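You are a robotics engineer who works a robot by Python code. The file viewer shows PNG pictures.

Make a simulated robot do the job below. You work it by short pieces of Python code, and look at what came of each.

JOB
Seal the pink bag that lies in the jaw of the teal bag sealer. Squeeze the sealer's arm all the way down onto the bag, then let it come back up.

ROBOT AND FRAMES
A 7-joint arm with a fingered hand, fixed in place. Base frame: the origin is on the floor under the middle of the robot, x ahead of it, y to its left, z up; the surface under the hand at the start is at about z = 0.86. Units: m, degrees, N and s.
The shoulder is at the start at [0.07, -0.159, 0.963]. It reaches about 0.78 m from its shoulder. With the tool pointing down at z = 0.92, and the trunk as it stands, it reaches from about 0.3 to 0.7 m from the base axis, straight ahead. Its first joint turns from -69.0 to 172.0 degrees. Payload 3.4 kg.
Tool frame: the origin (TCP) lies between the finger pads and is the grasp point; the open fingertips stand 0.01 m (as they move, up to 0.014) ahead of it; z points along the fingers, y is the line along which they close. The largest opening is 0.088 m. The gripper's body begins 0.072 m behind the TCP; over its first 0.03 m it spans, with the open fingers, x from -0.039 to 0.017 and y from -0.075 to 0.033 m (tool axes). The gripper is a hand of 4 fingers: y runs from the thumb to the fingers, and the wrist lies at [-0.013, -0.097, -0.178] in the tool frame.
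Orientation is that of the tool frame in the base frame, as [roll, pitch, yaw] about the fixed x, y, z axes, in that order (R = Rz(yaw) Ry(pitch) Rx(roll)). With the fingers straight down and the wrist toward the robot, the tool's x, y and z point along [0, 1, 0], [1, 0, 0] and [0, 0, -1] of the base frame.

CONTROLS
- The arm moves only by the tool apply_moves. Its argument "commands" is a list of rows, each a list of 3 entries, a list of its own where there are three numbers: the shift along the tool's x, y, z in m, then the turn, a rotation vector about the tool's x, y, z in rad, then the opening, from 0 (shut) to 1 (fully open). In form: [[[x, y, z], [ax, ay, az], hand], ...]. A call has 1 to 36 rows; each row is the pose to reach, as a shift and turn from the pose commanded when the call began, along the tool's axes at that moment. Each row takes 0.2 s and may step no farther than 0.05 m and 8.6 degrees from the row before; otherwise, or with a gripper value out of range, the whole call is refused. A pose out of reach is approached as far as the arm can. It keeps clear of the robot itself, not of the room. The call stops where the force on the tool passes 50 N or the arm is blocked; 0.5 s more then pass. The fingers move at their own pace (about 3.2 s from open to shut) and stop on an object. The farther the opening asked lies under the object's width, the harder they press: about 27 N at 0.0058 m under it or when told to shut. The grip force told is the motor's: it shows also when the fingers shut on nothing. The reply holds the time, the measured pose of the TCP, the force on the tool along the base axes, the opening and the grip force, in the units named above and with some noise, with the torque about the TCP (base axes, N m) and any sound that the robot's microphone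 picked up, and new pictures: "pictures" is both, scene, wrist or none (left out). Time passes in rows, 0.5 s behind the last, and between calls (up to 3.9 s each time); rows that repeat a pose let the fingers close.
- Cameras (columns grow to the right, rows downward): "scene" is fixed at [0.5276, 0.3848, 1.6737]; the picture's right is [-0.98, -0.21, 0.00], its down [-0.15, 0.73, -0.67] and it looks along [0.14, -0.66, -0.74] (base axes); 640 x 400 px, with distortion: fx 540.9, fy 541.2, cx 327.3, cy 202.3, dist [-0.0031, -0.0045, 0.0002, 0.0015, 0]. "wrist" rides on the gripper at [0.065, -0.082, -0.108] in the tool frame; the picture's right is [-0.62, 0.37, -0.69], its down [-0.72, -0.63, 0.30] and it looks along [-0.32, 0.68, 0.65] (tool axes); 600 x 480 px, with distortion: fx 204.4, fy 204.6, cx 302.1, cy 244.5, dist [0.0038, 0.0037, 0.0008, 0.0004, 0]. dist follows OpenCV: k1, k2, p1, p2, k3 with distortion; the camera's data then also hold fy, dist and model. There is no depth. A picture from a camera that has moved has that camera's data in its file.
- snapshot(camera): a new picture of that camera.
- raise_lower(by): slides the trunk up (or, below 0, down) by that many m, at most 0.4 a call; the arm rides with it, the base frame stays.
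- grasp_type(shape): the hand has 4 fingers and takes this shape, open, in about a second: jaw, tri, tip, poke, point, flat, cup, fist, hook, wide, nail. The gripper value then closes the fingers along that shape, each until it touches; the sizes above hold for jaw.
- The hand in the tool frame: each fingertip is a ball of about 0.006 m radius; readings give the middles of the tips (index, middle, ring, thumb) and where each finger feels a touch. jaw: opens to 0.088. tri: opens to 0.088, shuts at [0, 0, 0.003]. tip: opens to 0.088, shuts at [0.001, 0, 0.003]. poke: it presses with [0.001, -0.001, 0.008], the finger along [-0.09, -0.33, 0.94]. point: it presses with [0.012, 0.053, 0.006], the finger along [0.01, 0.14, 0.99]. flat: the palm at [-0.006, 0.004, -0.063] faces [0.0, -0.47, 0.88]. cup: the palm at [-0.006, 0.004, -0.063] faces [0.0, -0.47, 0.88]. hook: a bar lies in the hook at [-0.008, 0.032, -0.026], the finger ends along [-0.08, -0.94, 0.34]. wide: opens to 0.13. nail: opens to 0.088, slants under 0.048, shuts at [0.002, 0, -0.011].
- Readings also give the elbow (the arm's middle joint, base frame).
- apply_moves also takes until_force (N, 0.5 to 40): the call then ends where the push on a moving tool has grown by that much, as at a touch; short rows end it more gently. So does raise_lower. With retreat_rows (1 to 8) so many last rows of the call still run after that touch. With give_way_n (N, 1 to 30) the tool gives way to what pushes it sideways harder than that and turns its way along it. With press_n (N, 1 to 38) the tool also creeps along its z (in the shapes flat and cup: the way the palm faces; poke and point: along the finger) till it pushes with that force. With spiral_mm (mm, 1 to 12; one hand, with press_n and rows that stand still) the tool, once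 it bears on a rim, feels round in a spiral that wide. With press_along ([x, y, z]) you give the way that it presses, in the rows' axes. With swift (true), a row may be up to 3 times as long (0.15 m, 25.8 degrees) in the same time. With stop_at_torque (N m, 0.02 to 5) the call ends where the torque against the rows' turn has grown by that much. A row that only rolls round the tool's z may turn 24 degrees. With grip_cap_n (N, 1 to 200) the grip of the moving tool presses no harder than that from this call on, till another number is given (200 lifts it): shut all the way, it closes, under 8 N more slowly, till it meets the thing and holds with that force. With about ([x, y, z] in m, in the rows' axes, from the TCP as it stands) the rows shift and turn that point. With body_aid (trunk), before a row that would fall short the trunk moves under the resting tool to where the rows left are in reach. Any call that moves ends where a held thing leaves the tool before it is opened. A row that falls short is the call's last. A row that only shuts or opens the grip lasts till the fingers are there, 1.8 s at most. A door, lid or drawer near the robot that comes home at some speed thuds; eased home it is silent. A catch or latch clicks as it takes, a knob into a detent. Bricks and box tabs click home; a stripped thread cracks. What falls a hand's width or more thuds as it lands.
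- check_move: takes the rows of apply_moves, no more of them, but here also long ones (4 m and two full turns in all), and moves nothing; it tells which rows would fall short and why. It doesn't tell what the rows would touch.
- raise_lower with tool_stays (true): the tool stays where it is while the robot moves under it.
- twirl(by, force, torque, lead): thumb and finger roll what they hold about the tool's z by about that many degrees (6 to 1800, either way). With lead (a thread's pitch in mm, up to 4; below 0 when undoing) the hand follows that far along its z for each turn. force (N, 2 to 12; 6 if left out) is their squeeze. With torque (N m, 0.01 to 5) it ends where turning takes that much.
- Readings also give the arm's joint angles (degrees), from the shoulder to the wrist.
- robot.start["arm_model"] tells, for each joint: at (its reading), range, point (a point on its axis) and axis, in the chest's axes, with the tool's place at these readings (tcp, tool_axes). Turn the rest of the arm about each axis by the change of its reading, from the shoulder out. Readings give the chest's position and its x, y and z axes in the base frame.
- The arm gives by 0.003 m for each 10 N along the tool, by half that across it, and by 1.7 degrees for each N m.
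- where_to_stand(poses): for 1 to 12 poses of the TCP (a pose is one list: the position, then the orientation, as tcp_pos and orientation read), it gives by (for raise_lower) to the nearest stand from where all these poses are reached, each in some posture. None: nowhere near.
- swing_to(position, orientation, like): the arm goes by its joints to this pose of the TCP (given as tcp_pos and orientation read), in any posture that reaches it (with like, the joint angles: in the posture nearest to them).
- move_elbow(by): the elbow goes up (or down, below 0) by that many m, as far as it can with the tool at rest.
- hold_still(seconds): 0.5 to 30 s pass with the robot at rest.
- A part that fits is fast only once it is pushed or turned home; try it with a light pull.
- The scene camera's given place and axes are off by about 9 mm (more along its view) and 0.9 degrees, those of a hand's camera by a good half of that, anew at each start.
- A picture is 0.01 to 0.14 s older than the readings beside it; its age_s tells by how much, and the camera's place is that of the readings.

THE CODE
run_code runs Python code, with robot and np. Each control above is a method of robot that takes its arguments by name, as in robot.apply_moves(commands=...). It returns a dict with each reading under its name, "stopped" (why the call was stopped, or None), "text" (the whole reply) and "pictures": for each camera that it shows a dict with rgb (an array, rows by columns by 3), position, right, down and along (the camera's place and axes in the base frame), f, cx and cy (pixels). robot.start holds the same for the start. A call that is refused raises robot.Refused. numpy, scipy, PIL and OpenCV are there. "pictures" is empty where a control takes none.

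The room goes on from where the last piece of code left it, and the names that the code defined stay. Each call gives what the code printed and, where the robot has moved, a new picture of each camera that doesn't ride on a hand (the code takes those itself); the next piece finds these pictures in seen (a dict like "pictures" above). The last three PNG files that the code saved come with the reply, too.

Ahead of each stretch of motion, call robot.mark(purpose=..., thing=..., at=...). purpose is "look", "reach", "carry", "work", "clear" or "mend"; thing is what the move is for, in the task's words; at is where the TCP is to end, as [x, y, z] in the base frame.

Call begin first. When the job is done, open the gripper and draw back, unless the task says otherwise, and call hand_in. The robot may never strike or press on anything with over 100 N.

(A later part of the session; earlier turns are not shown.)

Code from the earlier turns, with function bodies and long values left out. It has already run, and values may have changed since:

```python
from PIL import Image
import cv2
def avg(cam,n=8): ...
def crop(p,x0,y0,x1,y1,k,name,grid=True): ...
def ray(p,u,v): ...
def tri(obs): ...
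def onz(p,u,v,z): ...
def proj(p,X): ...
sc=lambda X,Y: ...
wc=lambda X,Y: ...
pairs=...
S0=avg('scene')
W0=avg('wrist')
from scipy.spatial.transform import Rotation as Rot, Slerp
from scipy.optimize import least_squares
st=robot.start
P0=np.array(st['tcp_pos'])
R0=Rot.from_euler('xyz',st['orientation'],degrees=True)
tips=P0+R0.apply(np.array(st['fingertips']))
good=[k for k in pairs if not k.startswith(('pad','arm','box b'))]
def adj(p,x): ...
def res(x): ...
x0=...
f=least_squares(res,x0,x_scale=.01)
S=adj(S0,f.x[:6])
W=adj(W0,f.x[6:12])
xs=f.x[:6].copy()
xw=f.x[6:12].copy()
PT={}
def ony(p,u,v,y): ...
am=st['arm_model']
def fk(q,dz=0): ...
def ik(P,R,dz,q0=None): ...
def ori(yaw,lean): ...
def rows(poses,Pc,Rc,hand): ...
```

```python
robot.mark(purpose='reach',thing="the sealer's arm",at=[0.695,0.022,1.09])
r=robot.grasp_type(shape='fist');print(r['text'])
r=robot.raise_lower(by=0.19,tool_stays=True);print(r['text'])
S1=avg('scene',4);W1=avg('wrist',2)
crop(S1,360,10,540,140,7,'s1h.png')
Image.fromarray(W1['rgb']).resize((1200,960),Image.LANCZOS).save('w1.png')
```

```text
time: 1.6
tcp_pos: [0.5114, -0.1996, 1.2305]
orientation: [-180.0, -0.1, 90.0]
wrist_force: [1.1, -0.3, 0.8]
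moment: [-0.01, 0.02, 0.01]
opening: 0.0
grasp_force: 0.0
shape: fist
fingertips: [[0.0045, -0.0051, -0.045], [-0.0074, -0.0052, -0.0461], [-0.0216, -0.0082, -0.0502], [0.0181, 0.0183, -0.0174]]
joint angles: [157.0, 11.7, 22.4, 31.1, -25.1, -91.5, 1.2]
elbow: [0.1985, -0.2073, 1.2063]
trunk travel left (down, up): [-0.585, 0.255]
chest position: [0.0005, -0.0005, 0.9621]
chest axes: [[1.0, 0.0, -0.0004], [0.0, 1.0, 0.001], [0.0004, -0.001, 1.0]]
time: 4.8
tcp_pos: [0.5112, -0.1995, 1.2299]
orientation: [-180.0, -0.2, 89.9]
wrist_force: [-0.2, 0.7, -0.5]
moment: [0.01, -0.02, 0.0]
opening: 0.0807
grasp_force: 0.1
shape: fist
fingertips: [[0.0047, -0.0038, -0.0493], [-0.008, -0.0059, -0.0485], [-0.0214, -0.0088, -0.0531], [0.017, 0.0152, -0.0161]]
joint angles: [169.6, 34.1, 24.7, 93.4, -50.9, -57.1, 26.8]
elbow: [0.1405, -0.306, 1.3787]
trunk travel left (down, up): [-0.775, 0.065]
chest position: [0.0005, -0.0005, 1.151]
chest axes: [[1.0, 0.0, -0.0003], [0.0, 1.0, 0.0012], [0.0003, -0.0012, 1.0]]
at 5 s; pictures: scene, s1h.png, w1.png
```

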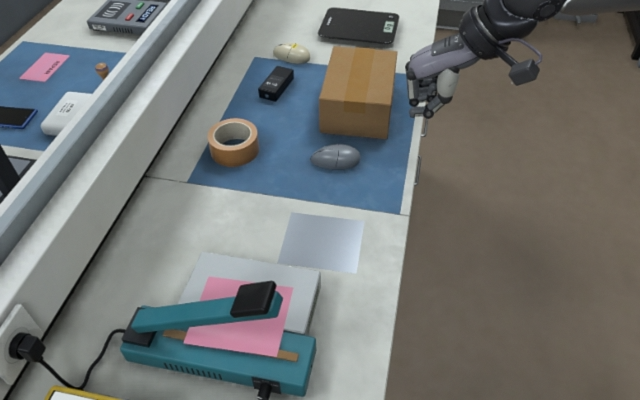

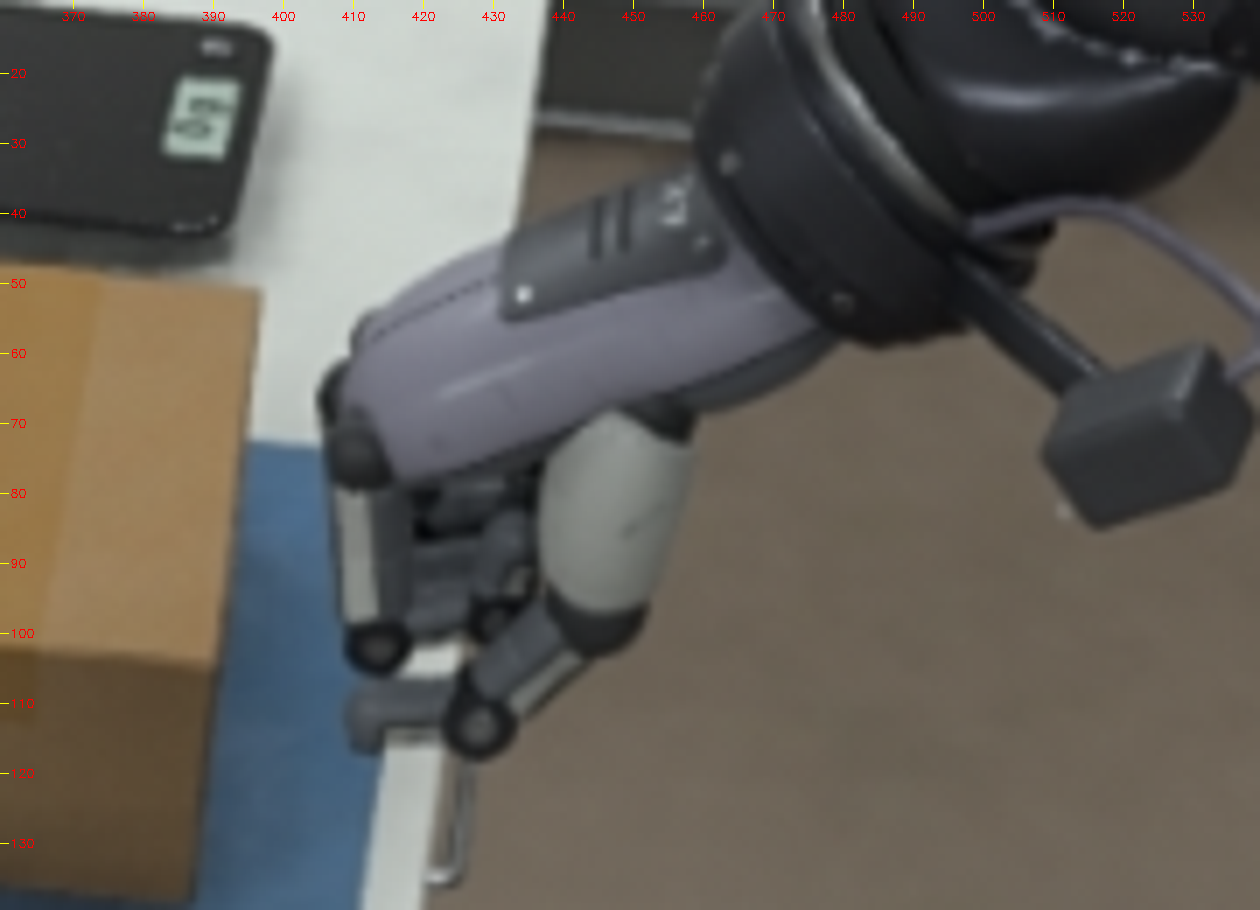

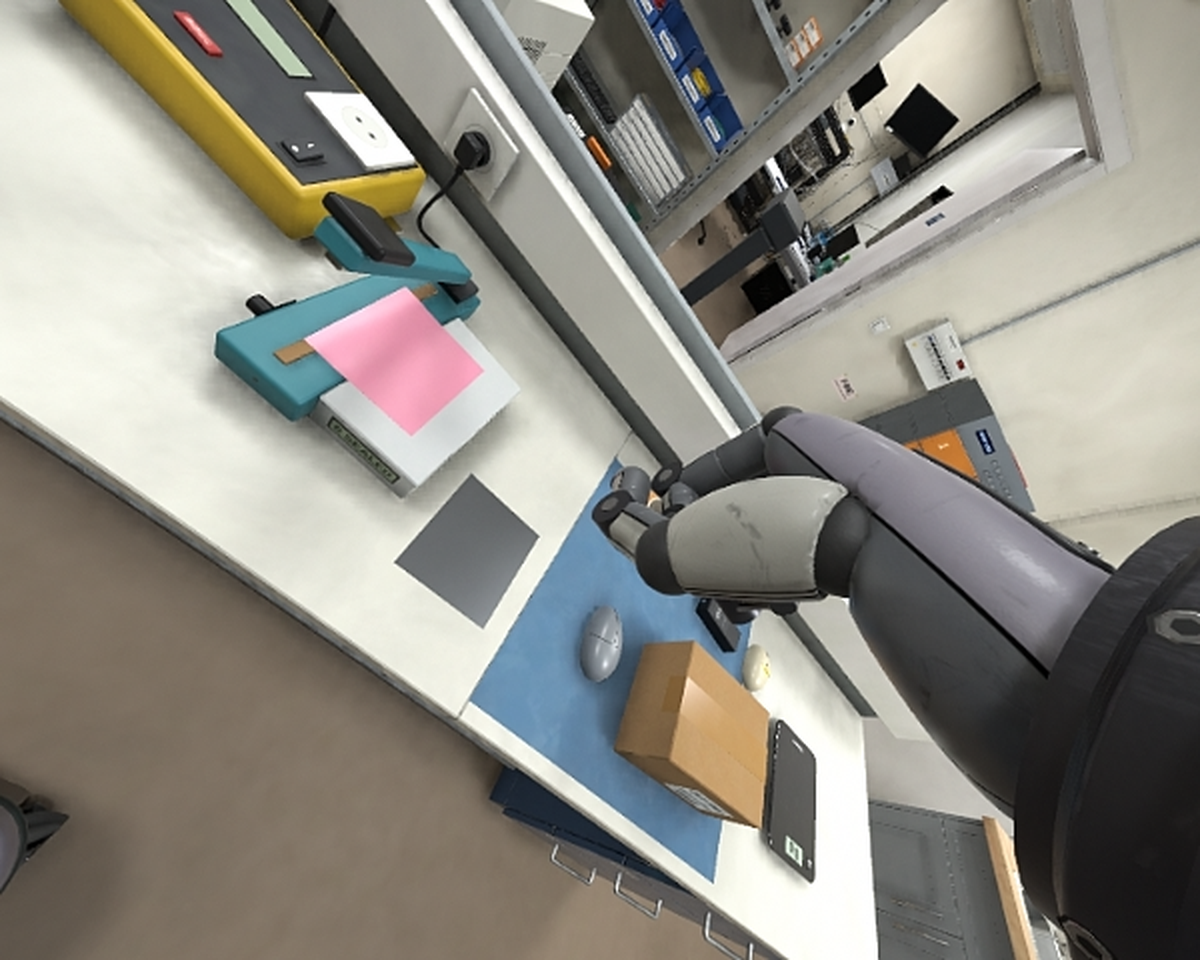

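```python
P1=np.array(r['tcp_pos']);R1=Rot.from_euler('xyz',r['orientation'],degrees=True)
Sa=adj(S1,xs);Wa=adj(W1,xw)
for k,(a,b) in {'thumb IP cap':((428,113),(304.5,251.5)),'index PIP cap':((413.5,101.7),(332,237.5)),'index MCP':((410,74),(396,220)),'thumb MCP':((444.5,96),(336,278))}.items():
    X,e=tri([(Sa,*a),(Wa,*b)]);print(k,R1.inv().apply(X-P1).round(4),np.round(e,4))
for k,(a,b) in {'jaw index PIP cap':((397.8,98.5),(343,220)),'jaw index DIP cap':((391.3,109.8),(324.5,226))}.items():
    X,e=tri([(S,*a),(W,*b)]);print(k,R0.inv().apply(X-P0).round(4),np.round(e,4))
crop(W1,280,190,420,320,8,'w1c.png')
```

```text
thumb IP cap [ 0.0218 -0.0028 -0.0213] [0.0002 0.0002]
index PIP cap [ 0.013   0.0173 -0.0292] [0.0003 0.0003]
index MCP [ 0.0038  0.0265 -0.0651] [0.0013 0.0013]
thumb MCP [ 0.0103 -0.0195 -0.0421] [0.0002 0.0002]
jaw index PIP cap [ 0.0125  0.0378 -0.031 ] [0.0001 0.0001]
jaw index DIP cap [ 0.0114  0.0444 -0.0106] [0.0004 0.0004]
at 5 s; pictures: w1c.png
```

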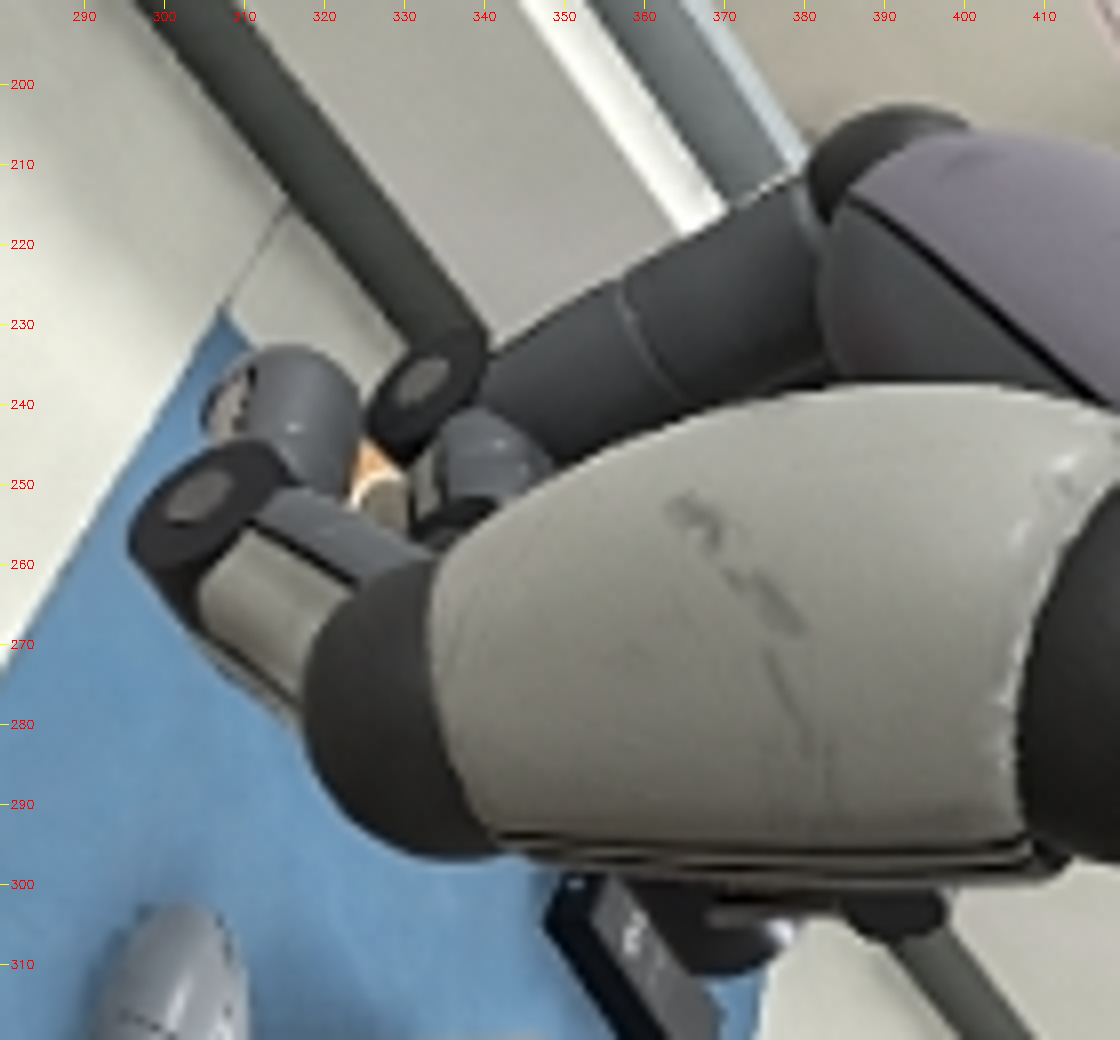

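```python
RP=Rot.from_euler('y',-6,degrees=True)*Rot.from_euler('x',14,degrees=True)*Rot.from_euler('xyz',[180,0,90],degrees=True)
print(RP.as_matrix().round(2))
Q=np.array([0.001,0.005,-0.020]);H=np.array([0.897,0.0178,0.935])
def arc(th,L=0.240,N=0.0233+0.007):
    t=np.radians(th);a=np.array([-np.cos(t),0,np.sin(t)]);n=np.array([np.sin(t),0,np.cos(t)])
    return H+L*a+N*n-RP.apply(Q)
for th in (33,28,14,0,-3):print(th,arc(th).round(4),ik(arc(th),RP,.19))
PA=arc(28)+[0.002,0,0.022]
C1=P1+[0.08,0.10,-0.02];C2=PA+[-0.005,-0.005,0.075]
n=13;app=[]
sl=Slerp([0,1],Rot.concatenate([R0,RP]))
for i in range(1,n+1):
    u=i/n;t=u*u*(3-2*u)
    app.append(((1-t)**3*P0+3*(1-t)**2*t*C1+3*(1-t)*t*t*C2+t**3*PA,sl(t)))
print(np.array([p for p,_ in app]).round(3),np.linalg.norm(np.diff([P0]+[p for p,_ in app],axis=0),axis=1).round(3))
print(robot.check_move(commands=rows(app+[(arc(t),RP) for t in (28,21,14,7,0,-4)],P0,R0,1))['text'])
```

```text
[[-0.03  0.99  0.1 ]
 [ 0.97 -0.    0.24]
 [ 0.24  0.1  -0.96]]
33 [0.7093 0.0217 1.0711] (array([122.,  -5.,  21.,  48., -20., -31.,  27.]), 0.0)
28 [0.6964 0.0217 1.0544] (array([125.,  -5.,  18.,  56., -19., -25.,  28.]), 0.0)
14 [0.6685 0.0217 1.0024] (array([127.,  -9.,  13.,  70., -12., -12.,  27.]), 0.0)
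0 [0.6541 0.0217 0.9452] (array([123., -11.,   9.,  75.,  -6.,  -3.,  24.]), 0.0)
-3 [0.6528 0.0217 0.9326] (array([122., -12.,   9.,  75.,  -5.,  -1.,  23.]), 0.0)
[[ 0.515 -0.194  1.229]
 [ 0.527 -0.18   1.226]
 [ 0.545 -0.158  1.22 ]
 [ 0.567 -0.131  1.211]
 [ 0.593 -0.1    1.198]
 [ 0.62  -0.068  1.183]
 [ 0.645 -0.039  1.164]
 [ 0.666 -0.015  1.144]
 [ 0.682  0.003  1.124]
 [ 0.691  0.014  1.106]
 [ 0.696  0.019  1.09 ]
 [ 0.698  0.021  1.08 ]
 [ 0.698  0.022  1.076]] [0.007 0.019 0.029 0.037 0.042 0.044 0.042 0.038 0.031 0.024 0.017 0.011
 0.004]
every row is in reach
fingertips at the last pose, as now bent (base frame): [[0.644, 0.016, 0.977], [0.642, 0.004, 0.973], [0.64, -0.01, 0.974], [0.666, 0.036, 0.95]]
at 5 s; pictures: scene
```

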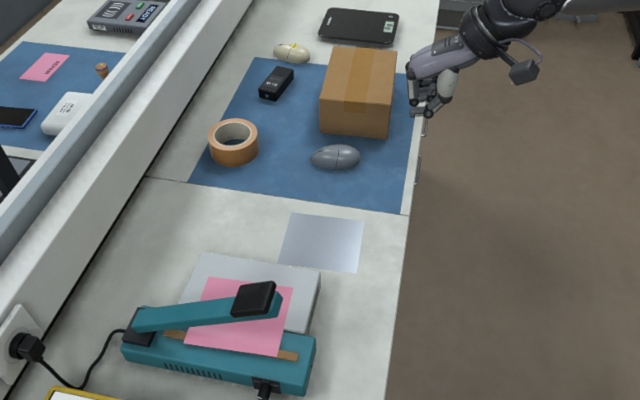

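```python
RP=Rot.from_euler('y',-2,degrees=True)*Rot.from_euler('x',14,degrees=True)*Rot.from_euler('xyz',[180,0,90],degrees=True)
PA=arc(28)+[0.002,0,0.022];C2=PA+[-0.005,-0.005,0.075]
sl=Slerp([0,1],Rot.concatenate([R0,RP]));app=[]
for i in range(1,n+1):
    u=i/n;t=u*u*(3-2*u)
    app.append(((1-t)**3*P0+3*(1-t)**2*t*C1+3*(1-t)*t*t*C2+t**3*PA,sl(t)))
c=robot.check_move(commands=rows(app+[(arc(t),RP) for t in (28,21,14,7,0,-4)],P0,R0,1))['text'];print(c)
if c.startswith('every row'):
    robot.mark(purpose='reach',thing="the sealer's arm",at=PA.tolist())
    r=robot.apply_moves(commands=rows(app,P0,R0,1),pictures='both');print(PA,r['text'])
    W2=r['pictures']['wrist'];S2=r['pictures']['scene']
    Image.fromarray(W2['rgb']).resize((1200,960),Image.LANCZOS).save('w2.png')
    crop(S2,110,200,370,400,5,'s2c.png')
```

```text
every row is in reach
fingertips at the last pose, as now bent (base frame): [[0.646, 0.016, 0.978], [0.644, 0.004, 0.974], [0.642, -0.01, 0.975], [0.666, 0.036, 0.949]]
[0.69700631 0.02166814 1.07661612] time: 8.7
tcp_pos: [0.6965, 0.0232, 1.077]
orientation: [178.1, -14.0, 90.4]
wrist_force: [-0.6, 0.5, -0.2]
moment: [0.02, 0.03, 0.0]
opening: 0.0807
grasp_force: 0.0
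shape: fist
fingertips: [[0.0047, -0.0038, -0.0493], [-0.008, -0.0059, -0.0485], [-0.0214, -0.0088, -0.0531], [0.017, 0.0152, -0.0161]]
joint angles: [119.8, 0.9, 36.7, 47.8, -41.7, -39.5, 35.6]
elbow: [0.3223, -0.1437, 1.272]
joints allow a turn about the tool's z of: [30.0, -40.0]
trunk travel left (down, up): [-0.775, 0.065]
chest position: [0.0027, -0.0012, 1.1527]
chest axes: [[1.0, 0.0, -0.001], [0.0, 1.0, 0.0006], [0.001, -0.0006, 1.0]]
at 9 s; pictures: scene, w2.png, s2c.png
```

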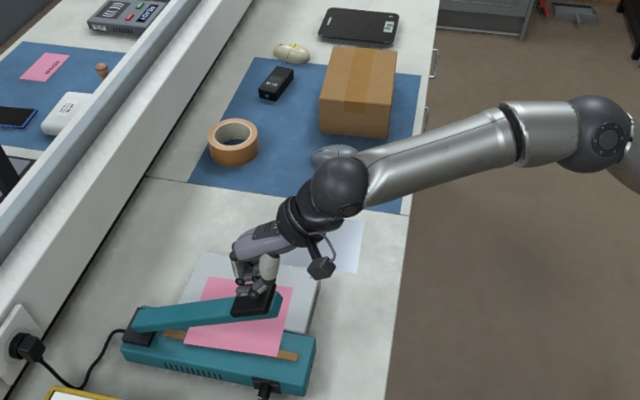

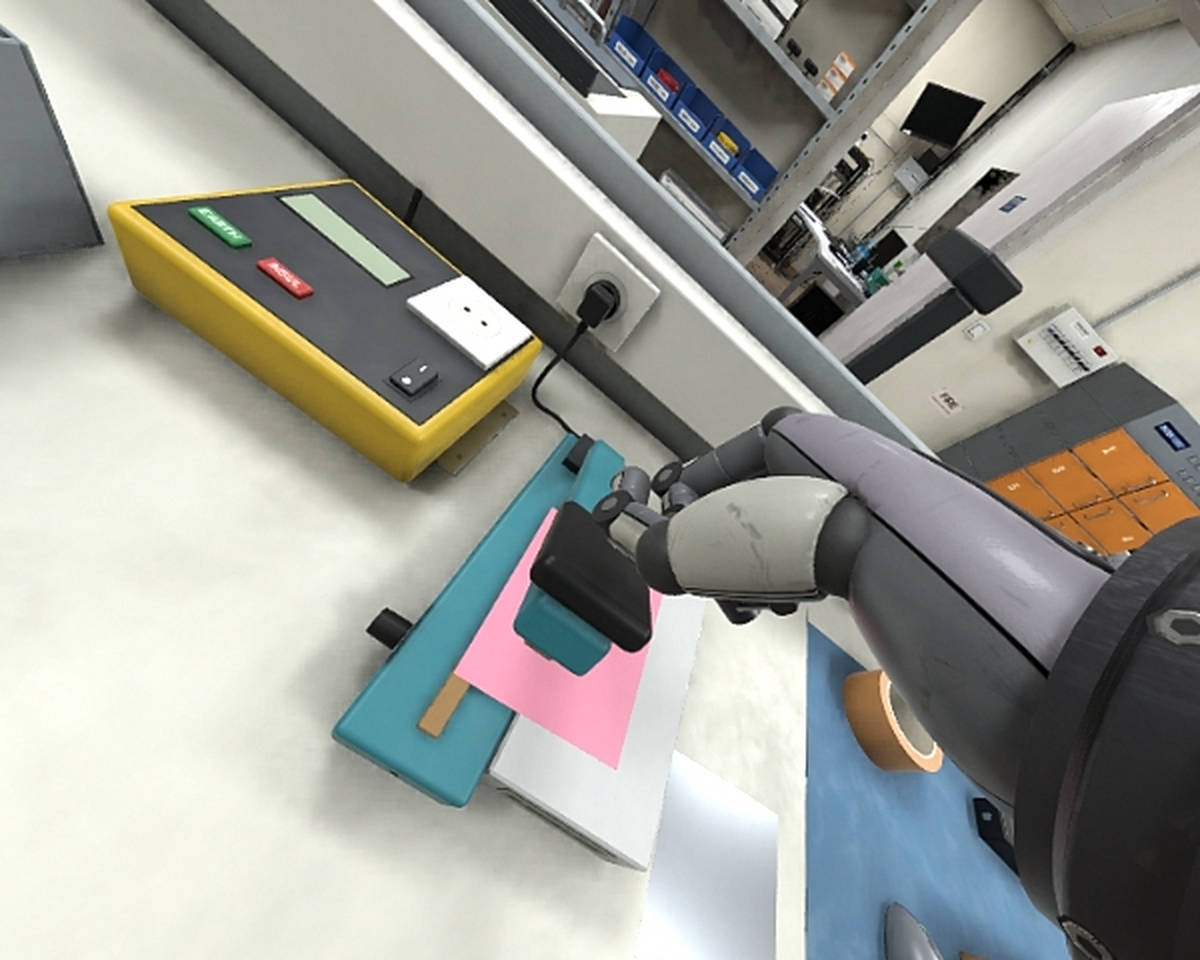

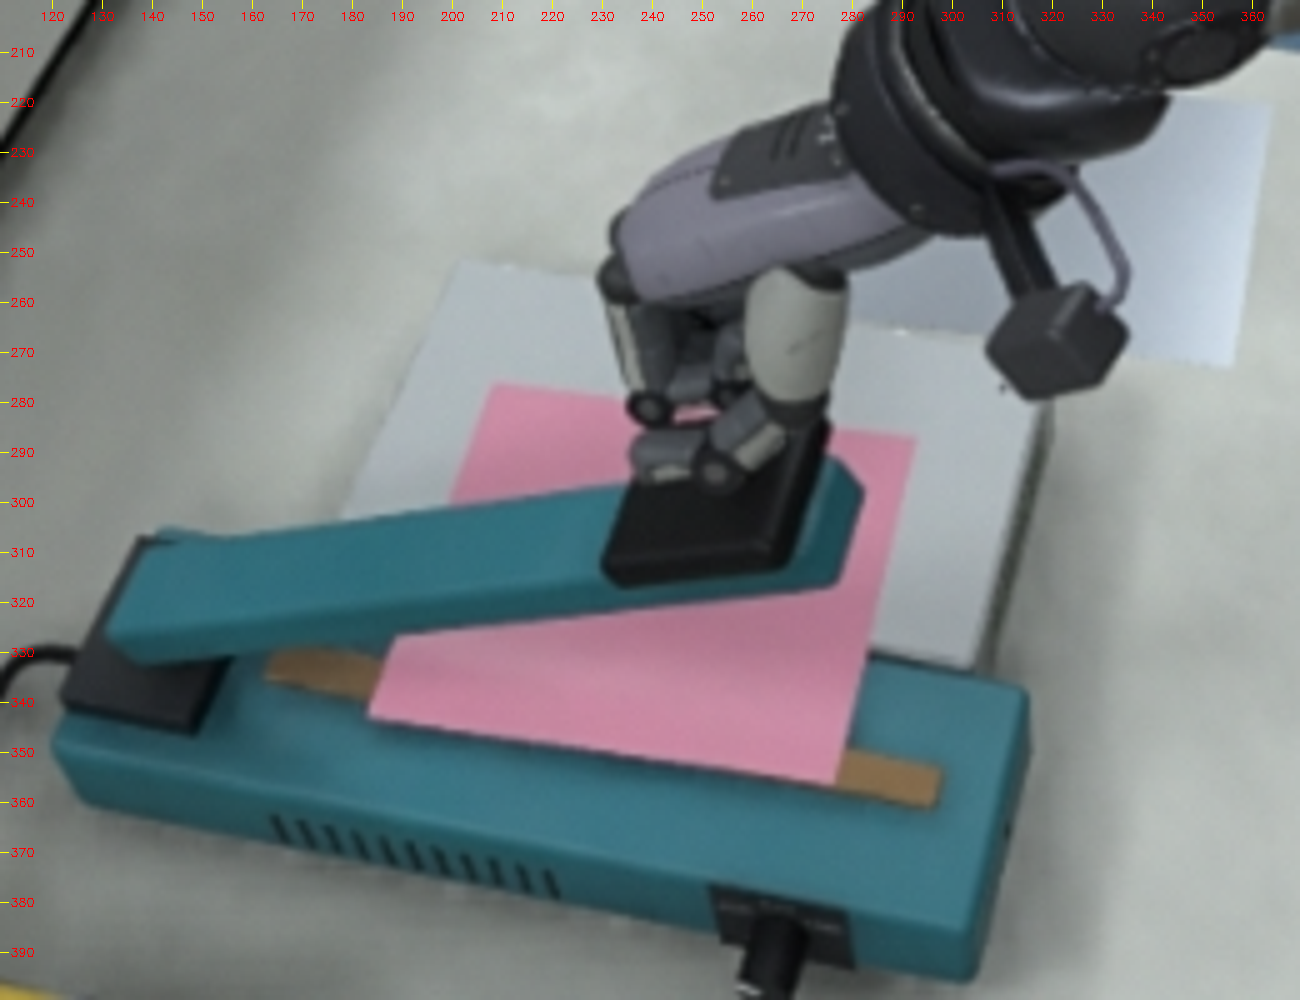

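```python
R2=Rot.from_euler('xyz',r['orientation'],degrees=True);P2=np.array(r['tcp_pos'])
def wadj(p,R):
    D=R*R0.inv();return adj(p,np.r_[D.apply(xw[:3]),D.apply(xw[3:])])
Wb=wadj(W2,R2)
a=np.array(Image.fromarray(W2['rgb'][200:450,150:400]).resize((1000,1000),Image.BICUBIC))
for k,X in PT.items():
    u,v=proj(Wb,X)[0]; cv2.circle(a,(int((u-150+.5)*4),int((v-200+.5)*4)),4,(255,0,0),-1)
Image.fromarray(a).save('w2o.png')
X,e=tri([(S,252.7,293.6),(Wb,304.5,251.5)]);print(R2.inv().apply(X-P2),e)
```

```text
[ 0.02110764 -0.00642862 -0.02500807] [0.0004039466048864109, 0.0004039466048864894]
at 9 s; pictures: w2o.png
```

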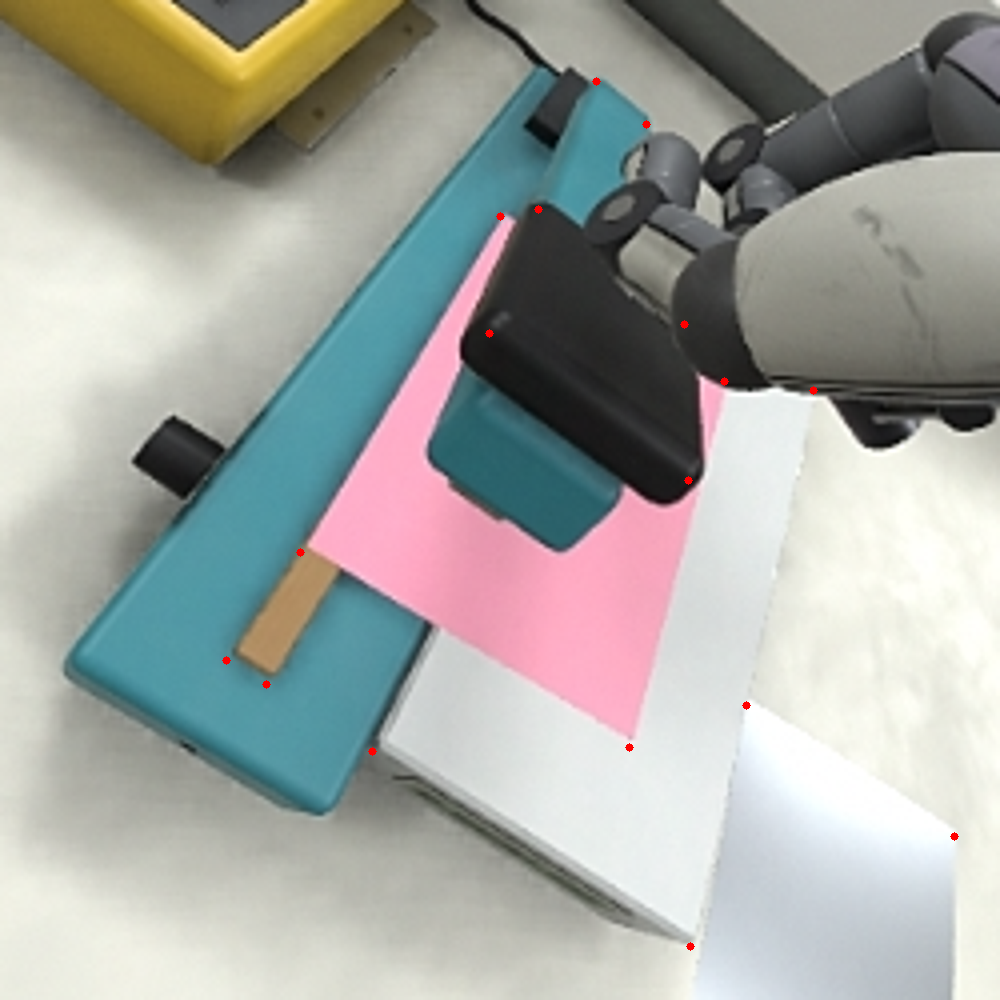

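```python
H=np.array([0.899,0.0168,0.934])
path=[PA+(arc(28)-PA)*k/4 for k in range(1,5)]+[arc(t) for t in np.linspace(28,0,25)[1:]]
path+=[arc(0)+[0,0,-0.003*k] for k in range(1,9)]
robot.mark(purpose='work',thing="the sealer's arm",at=arc(0).tolist())
r=robot.apply_moves(commands=rows([(p,RP) for p in path],PA,RP,1),until_force=30,pictures='both');print(arc(0),r['text'])
W3=r['pictures']['wrist'];S3=r['pictures']['scene']
Image.fromarray(W3['rgb']).resize((1200,960),Image.LANCZOS).save('w3.png')
crop(S3,110,220,370,400,5,'s3c.png')
```

```text
[0.65468875 0.02066814 0.94448964] time: 17.1
tcp_pos: [0.6569, 0.0236, 0.9439]
orientation: [176.5, -14.7, 90.9]
wrist_force: [-1.6, -0.5, 12.6]
moment: [0.1, -0.16, 0.0]
opening: 0.0807
grasp_force: 0.0
shape: fist
fingertips: [[0.0047, -0.0038, -0.0493], [-0.008, -0.0059, -0.0485], [-0.0214, -0.0088, -0.0531], [0.0158, 0.0146, -0.0149]]
touch: [-, -, -, [0.0117, 0.0132, -0.0097]]
joint angles: [120.1, -4.3, 18.7, 71.4, -47.6, -10.0, 56.5]
elbow: [0.3244, -0.1279, 1.2668]
joints allow a turn about the tool's z of: [60.0, -70.0]
trunk travel left (down, up): [-0.775, 0.065]
chest position: [-0.0008, -0.0008, 1.1506]
chest axes: [[1.0, 0.0002, 0.0014], [-0.0002, 1.0, 0.0006], [-0.0014, -0.0006, 1.0]]
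heard: thud
stopped in row 36: the force on the tool changed by as much as was asked; the commanded pose now lies on the row's line, as far along as the tool got
at 17 s; pictures: scene, w3.png, s3c.png
```

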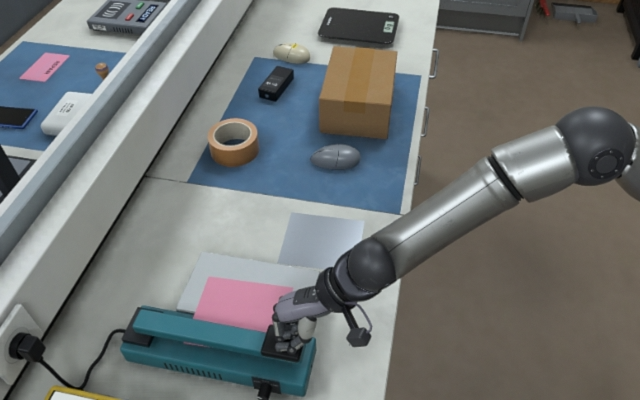

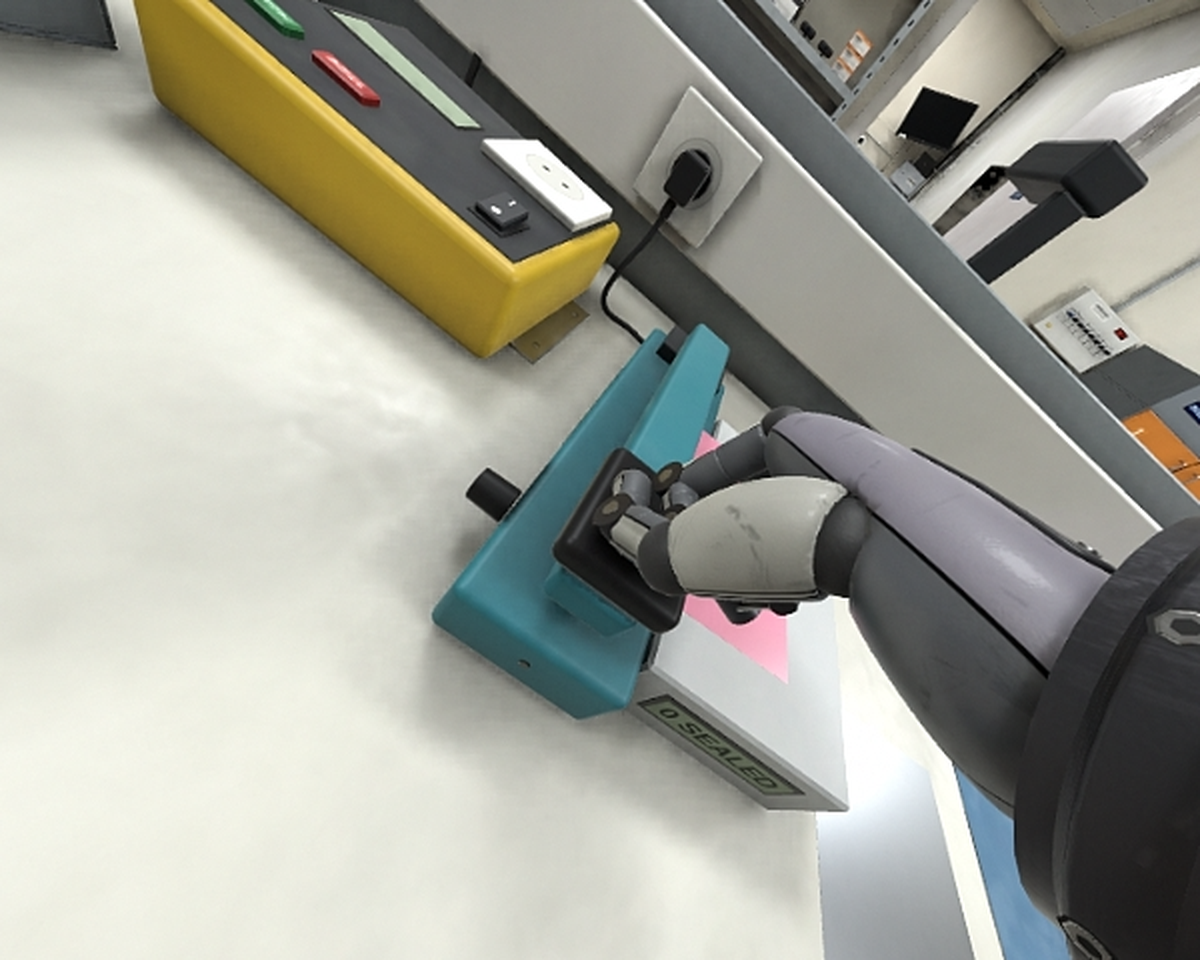

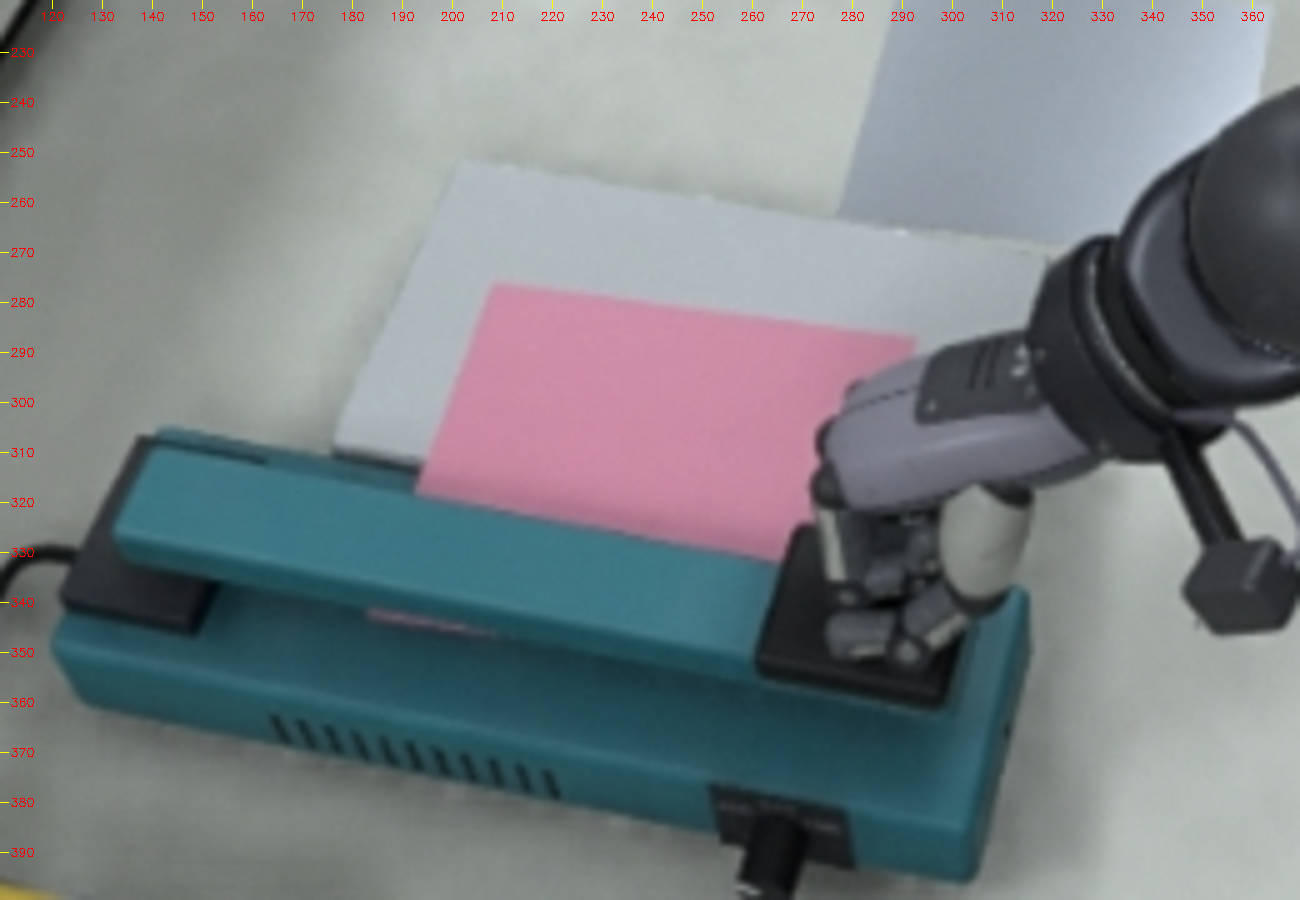

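```python
w=robot.snapshot(camera='wrist');print(w['text'])
W4=w['pictures']['wrist']
crop(W4,200,210,440,420,5,'w4c.png')
R3=Rot.from_euler('xyz',r['orientation'],degrees=True)
Wc=wadj(W3,R3)
sc5=lambda X,Y:(110+X/5-.5,220+Y/5-.5)
for k,(a,b) in {'arm far-left top':(sc5(116,530),(350,162)),'pad far-left':(sc5(760,655),(311,226)),'pad near-left':(sc5(945,690),(281,273))}.items():
    print(k,*tri([(S,*a),(Wc,*b)]))
for q in ((116,530),(400,596),(755,660)): print(ony(S,*sc5(*q),.0337))
```

```text
taken
arm far-left top [0.90026418 0.03330202 0.9424026 ] [0.0009318895669758639, 0.0009318895669758387]
pad far-left [0.69153174 0.03888031 0.95652183] [0.00045334169737268153, 0.00045334169737270007]
pad near-left [0.63554639 0.04032512 0.95931156] [0.0010035928012165892, 0.0010035928012165091]
[0.89903474 0.0337     0.94538889]
[0.80811243 0.0337     0.93883385]
[0.69591749 0.0337     0.94284706]
at 17 s; pictures: w4c.png
```

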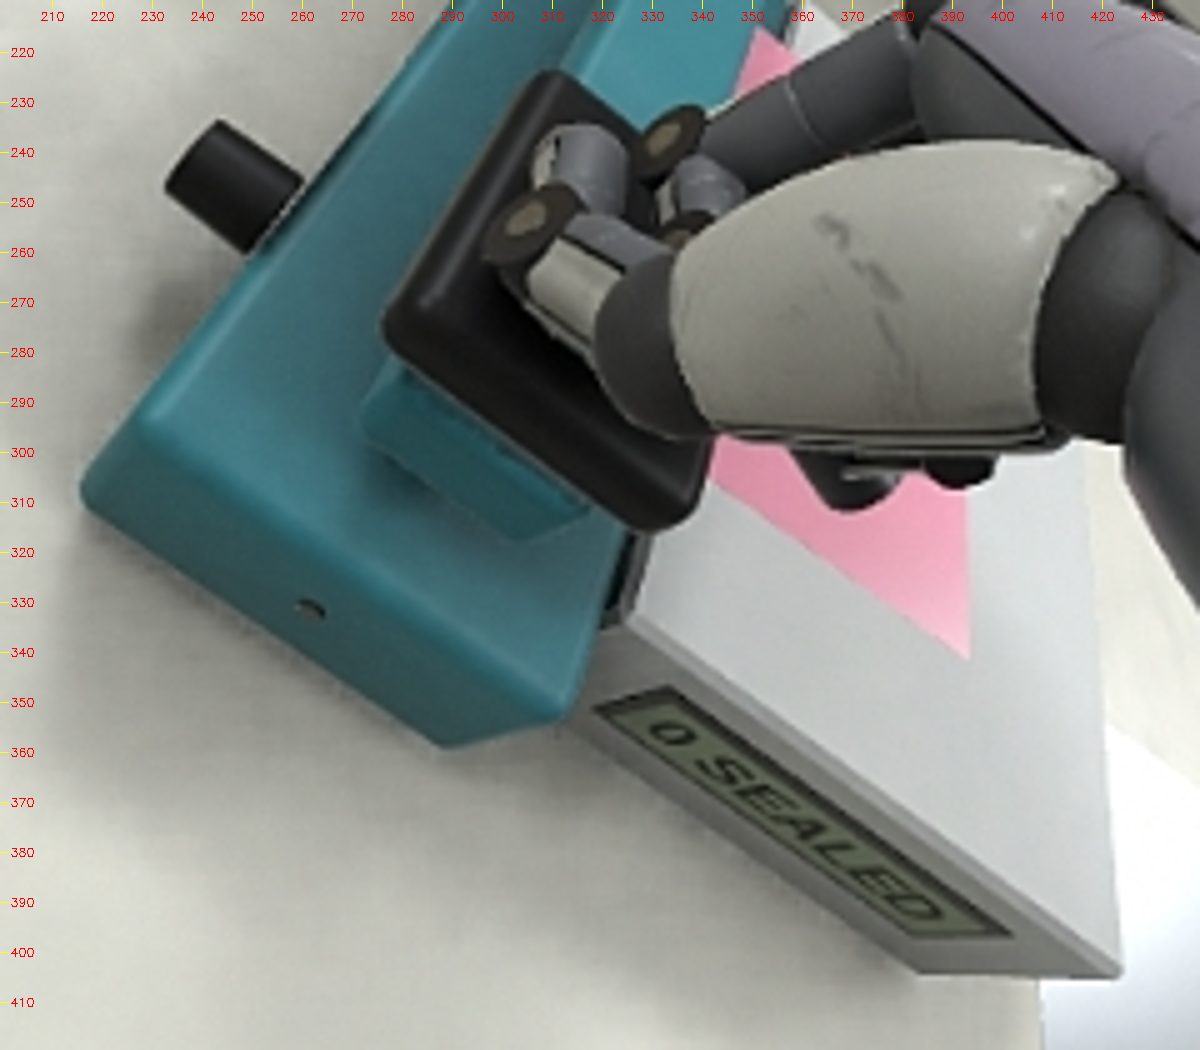

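```python
robot.mark(purpose='work',thing="the sealer's arm",at=[0.657,0.023,0.941])
r=robot.apply_moves(commands=[[[0,0,0],[0,0,0],1]]*8,press_n=30,press_along=RP.inv().apply([0,0,-1]).tolist(),pictures='both');print(r['text'])
W5=r['pictures']['wrist'];S5=r['pictures']['scene']
crop(W5,200,210,440,420,5,'w5c.png')
crop(S5,110,220,370,400,5,'s5c.png')
```

```text
time: 19.4
tcp_pos: [0.6544, 0.0222, 0.9401]
orientation: [175.9, -15.1, 91.2]
wrist_force: [-5.6, -1.8, 30.9]
mean force: [-4.18, -2.0, 24.94]
moment: [0.39, -0.41, 0.06]
opening: 0.0807
grasp_force: 0.0
shape: fist
fingertips: [[0.0047, -0.0038, -0.0493], [-0.008, -0.0059, -0.0485], [-0.0214, -0.0088, -0.0531], [0.0165, 0.015, -0.0179]]
touch: [-, -, -, [0.0138, 0.0151, -0.0111]]
joint angles: [119.1, -4.6, 18.1, 70.6, -47.4, -9.1, 56.6]
elbow: [0.3256, -0.1281, 1.2617]
joints allow a turn about the tool's z of: [60.0, -70.0]
trunk travel left (down, up): [-0.775, 0.065]
chest position: [-0.0054, -0.0032, 1.1517]
chest axes: [[1.0, 0.0, 0.0055], [0.0, 1.0, 0.0013], [-0.0055, -0.0013, 1.0]]
at 19 s; pictures: scene, w5c.png, s5c.png
```

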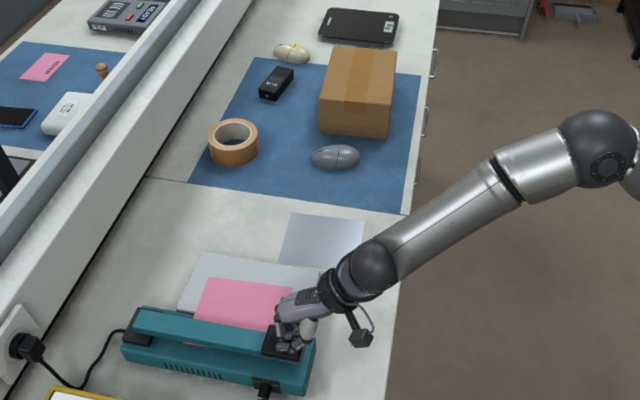

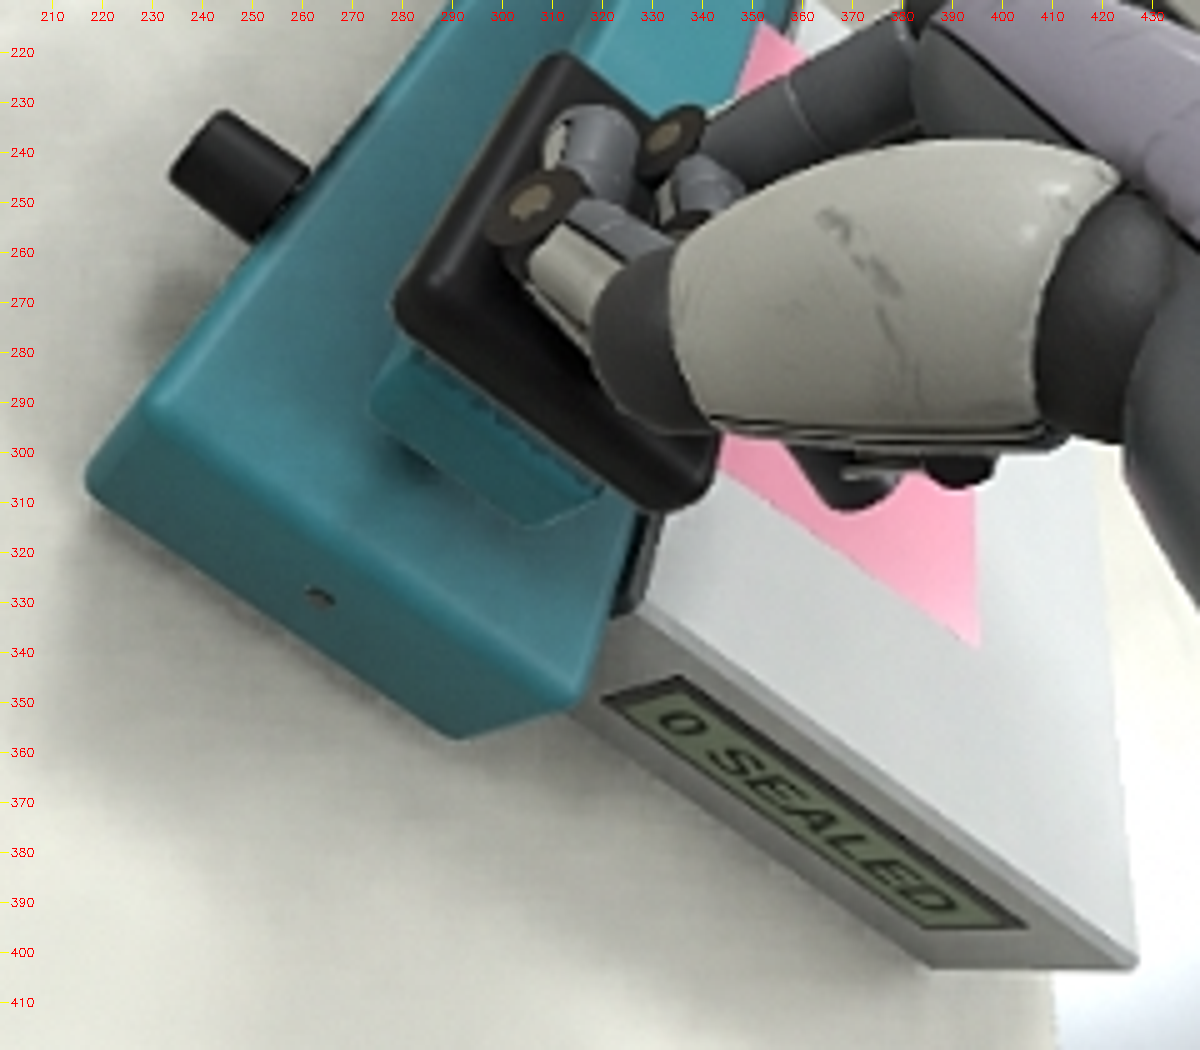

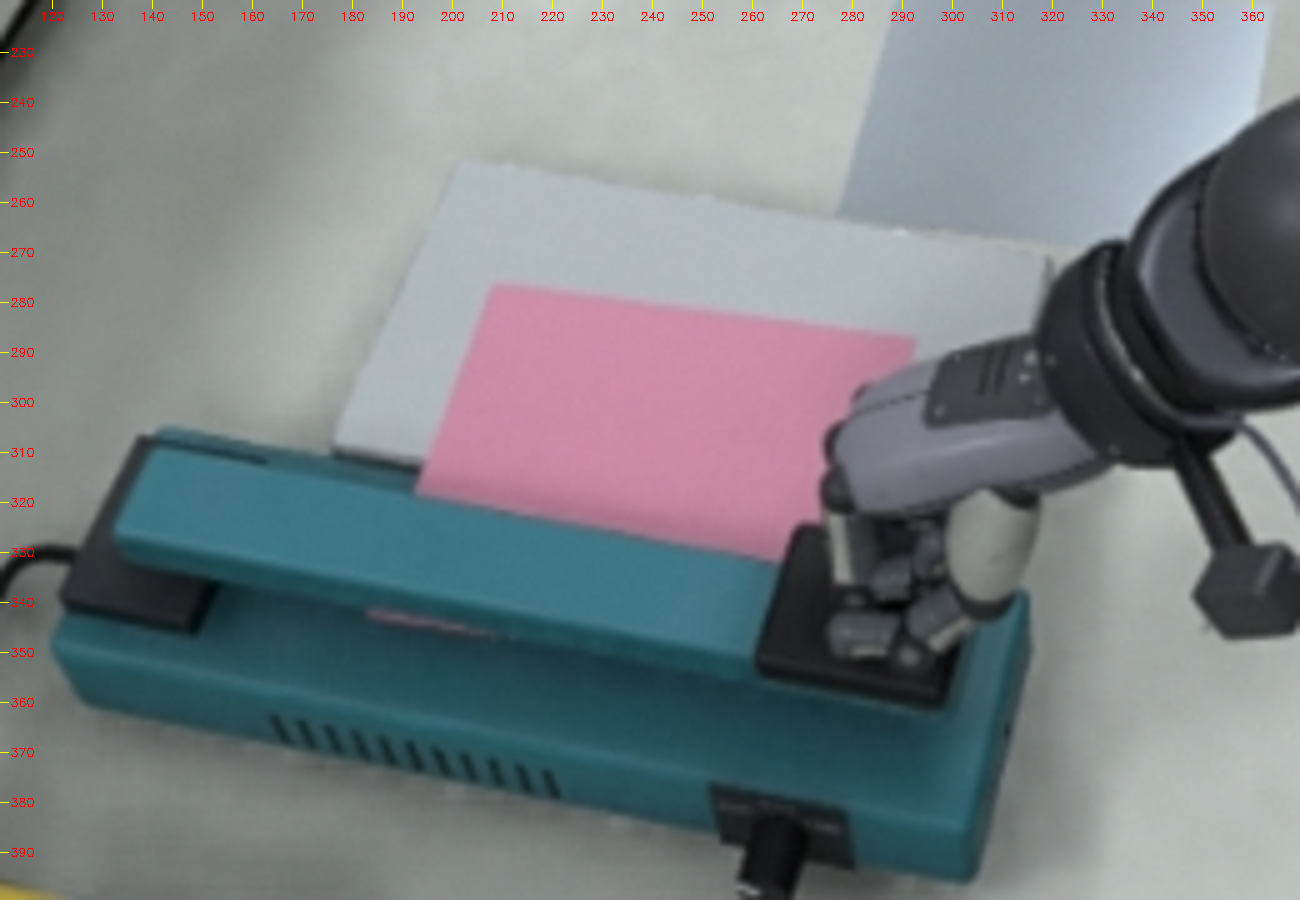

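```python
import re,json
t=robot.check_move(commands=[[[0,0,0],[0,0,0],1]])['text']
ft=np.array(json.loads(t.split('(base frame):')[1].strip().splitlines()[0]))
Pc=(ft-RP.apply(np.array(r['fingertips'])))[:3].mean(0);print(Pc)
assert np.linalg.norm(Pc-arc(0))<0.035
up=[(Pc+arc(0))/2,arc(0.5)]+[arc(t) for t in (3,6.5,10.5,14.5,18.5,22,25,27.5)]+[arc(28)+[.002,0,.010],PA+[0,0,.003]]
PE=np.array([0.60,0.0,1.15])
back=[PA+[-.005,-.001,.024],PA+[-.022,-.005,.046],PA+[-.05,-.011,.062],PA+[-.078,-.017,.07],PE+[.004,.001,-.001],PE]
cmd=rows([(p,RP) for p in up+back],Pc,RP,1)
c=robot.check_move(commands=cmd)['text'];print(c)
if c.startswith('every row'):
    robot.mark(purpose='clear',thing="the sealer's arm",at=PE.tolist())
    r=robot.apply_moves(commands=cmd,pictures='both');print(r['text'])
    W6=r['pictures']['wrist'];S6=r['pictures']['scene']
    crop(W6,190,160,400,370,5,'w6c.png')
    crop(S6,110,240,330,400,6,'s6c.png')
```

```text
[0.65546336 0.02249077 0.91942968]
every row is in reach
fingertips at the last pose, as now bent (base frame): [[0.594, -0.007, 1.199], [0.592, -0.019, 1.195], [0.59, -0.033, 1.196], [0.615, 0.012, 1.172]]
time: 24.1
tcp_pos: [0.5995, -0.0019, 1.1504]
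orientation: [177.9, -14.0, 90.7]
wrist_force: [-0.4, 0.9, 0.7]
moment: [0.04, -0.01, 0.03]
opening: 0.0807
grasp_force: 0.0
shape: fist
fingertips: [[0.0047, -0.0038, -0.0493], [-0.008, -0.0059, -0.0485], [-0.0214, -0.0088, -0.0531], [0.0168, 0.0148, -0.016]]
joint angles: [146.6, 10.6, 32.6, 82.7, -42.8, -35.0, 46.0]
elbow: [0.2445, -0.1946, 1.3717]
joints allow a turn about the tool's z of: [80.0, -100.0]
trunk travel left (down, up): [-0.775, 0.065]
chest position: [0.0013, -0.0014, 1.1519]
chest axes: [[1.0, 0.0, -0.0007], [0.0, 1.0, 0.0008], [0.0007, -0.0008, 1.0]]
at 24 s; pictures: scene, w6c.png, s6c.png
```

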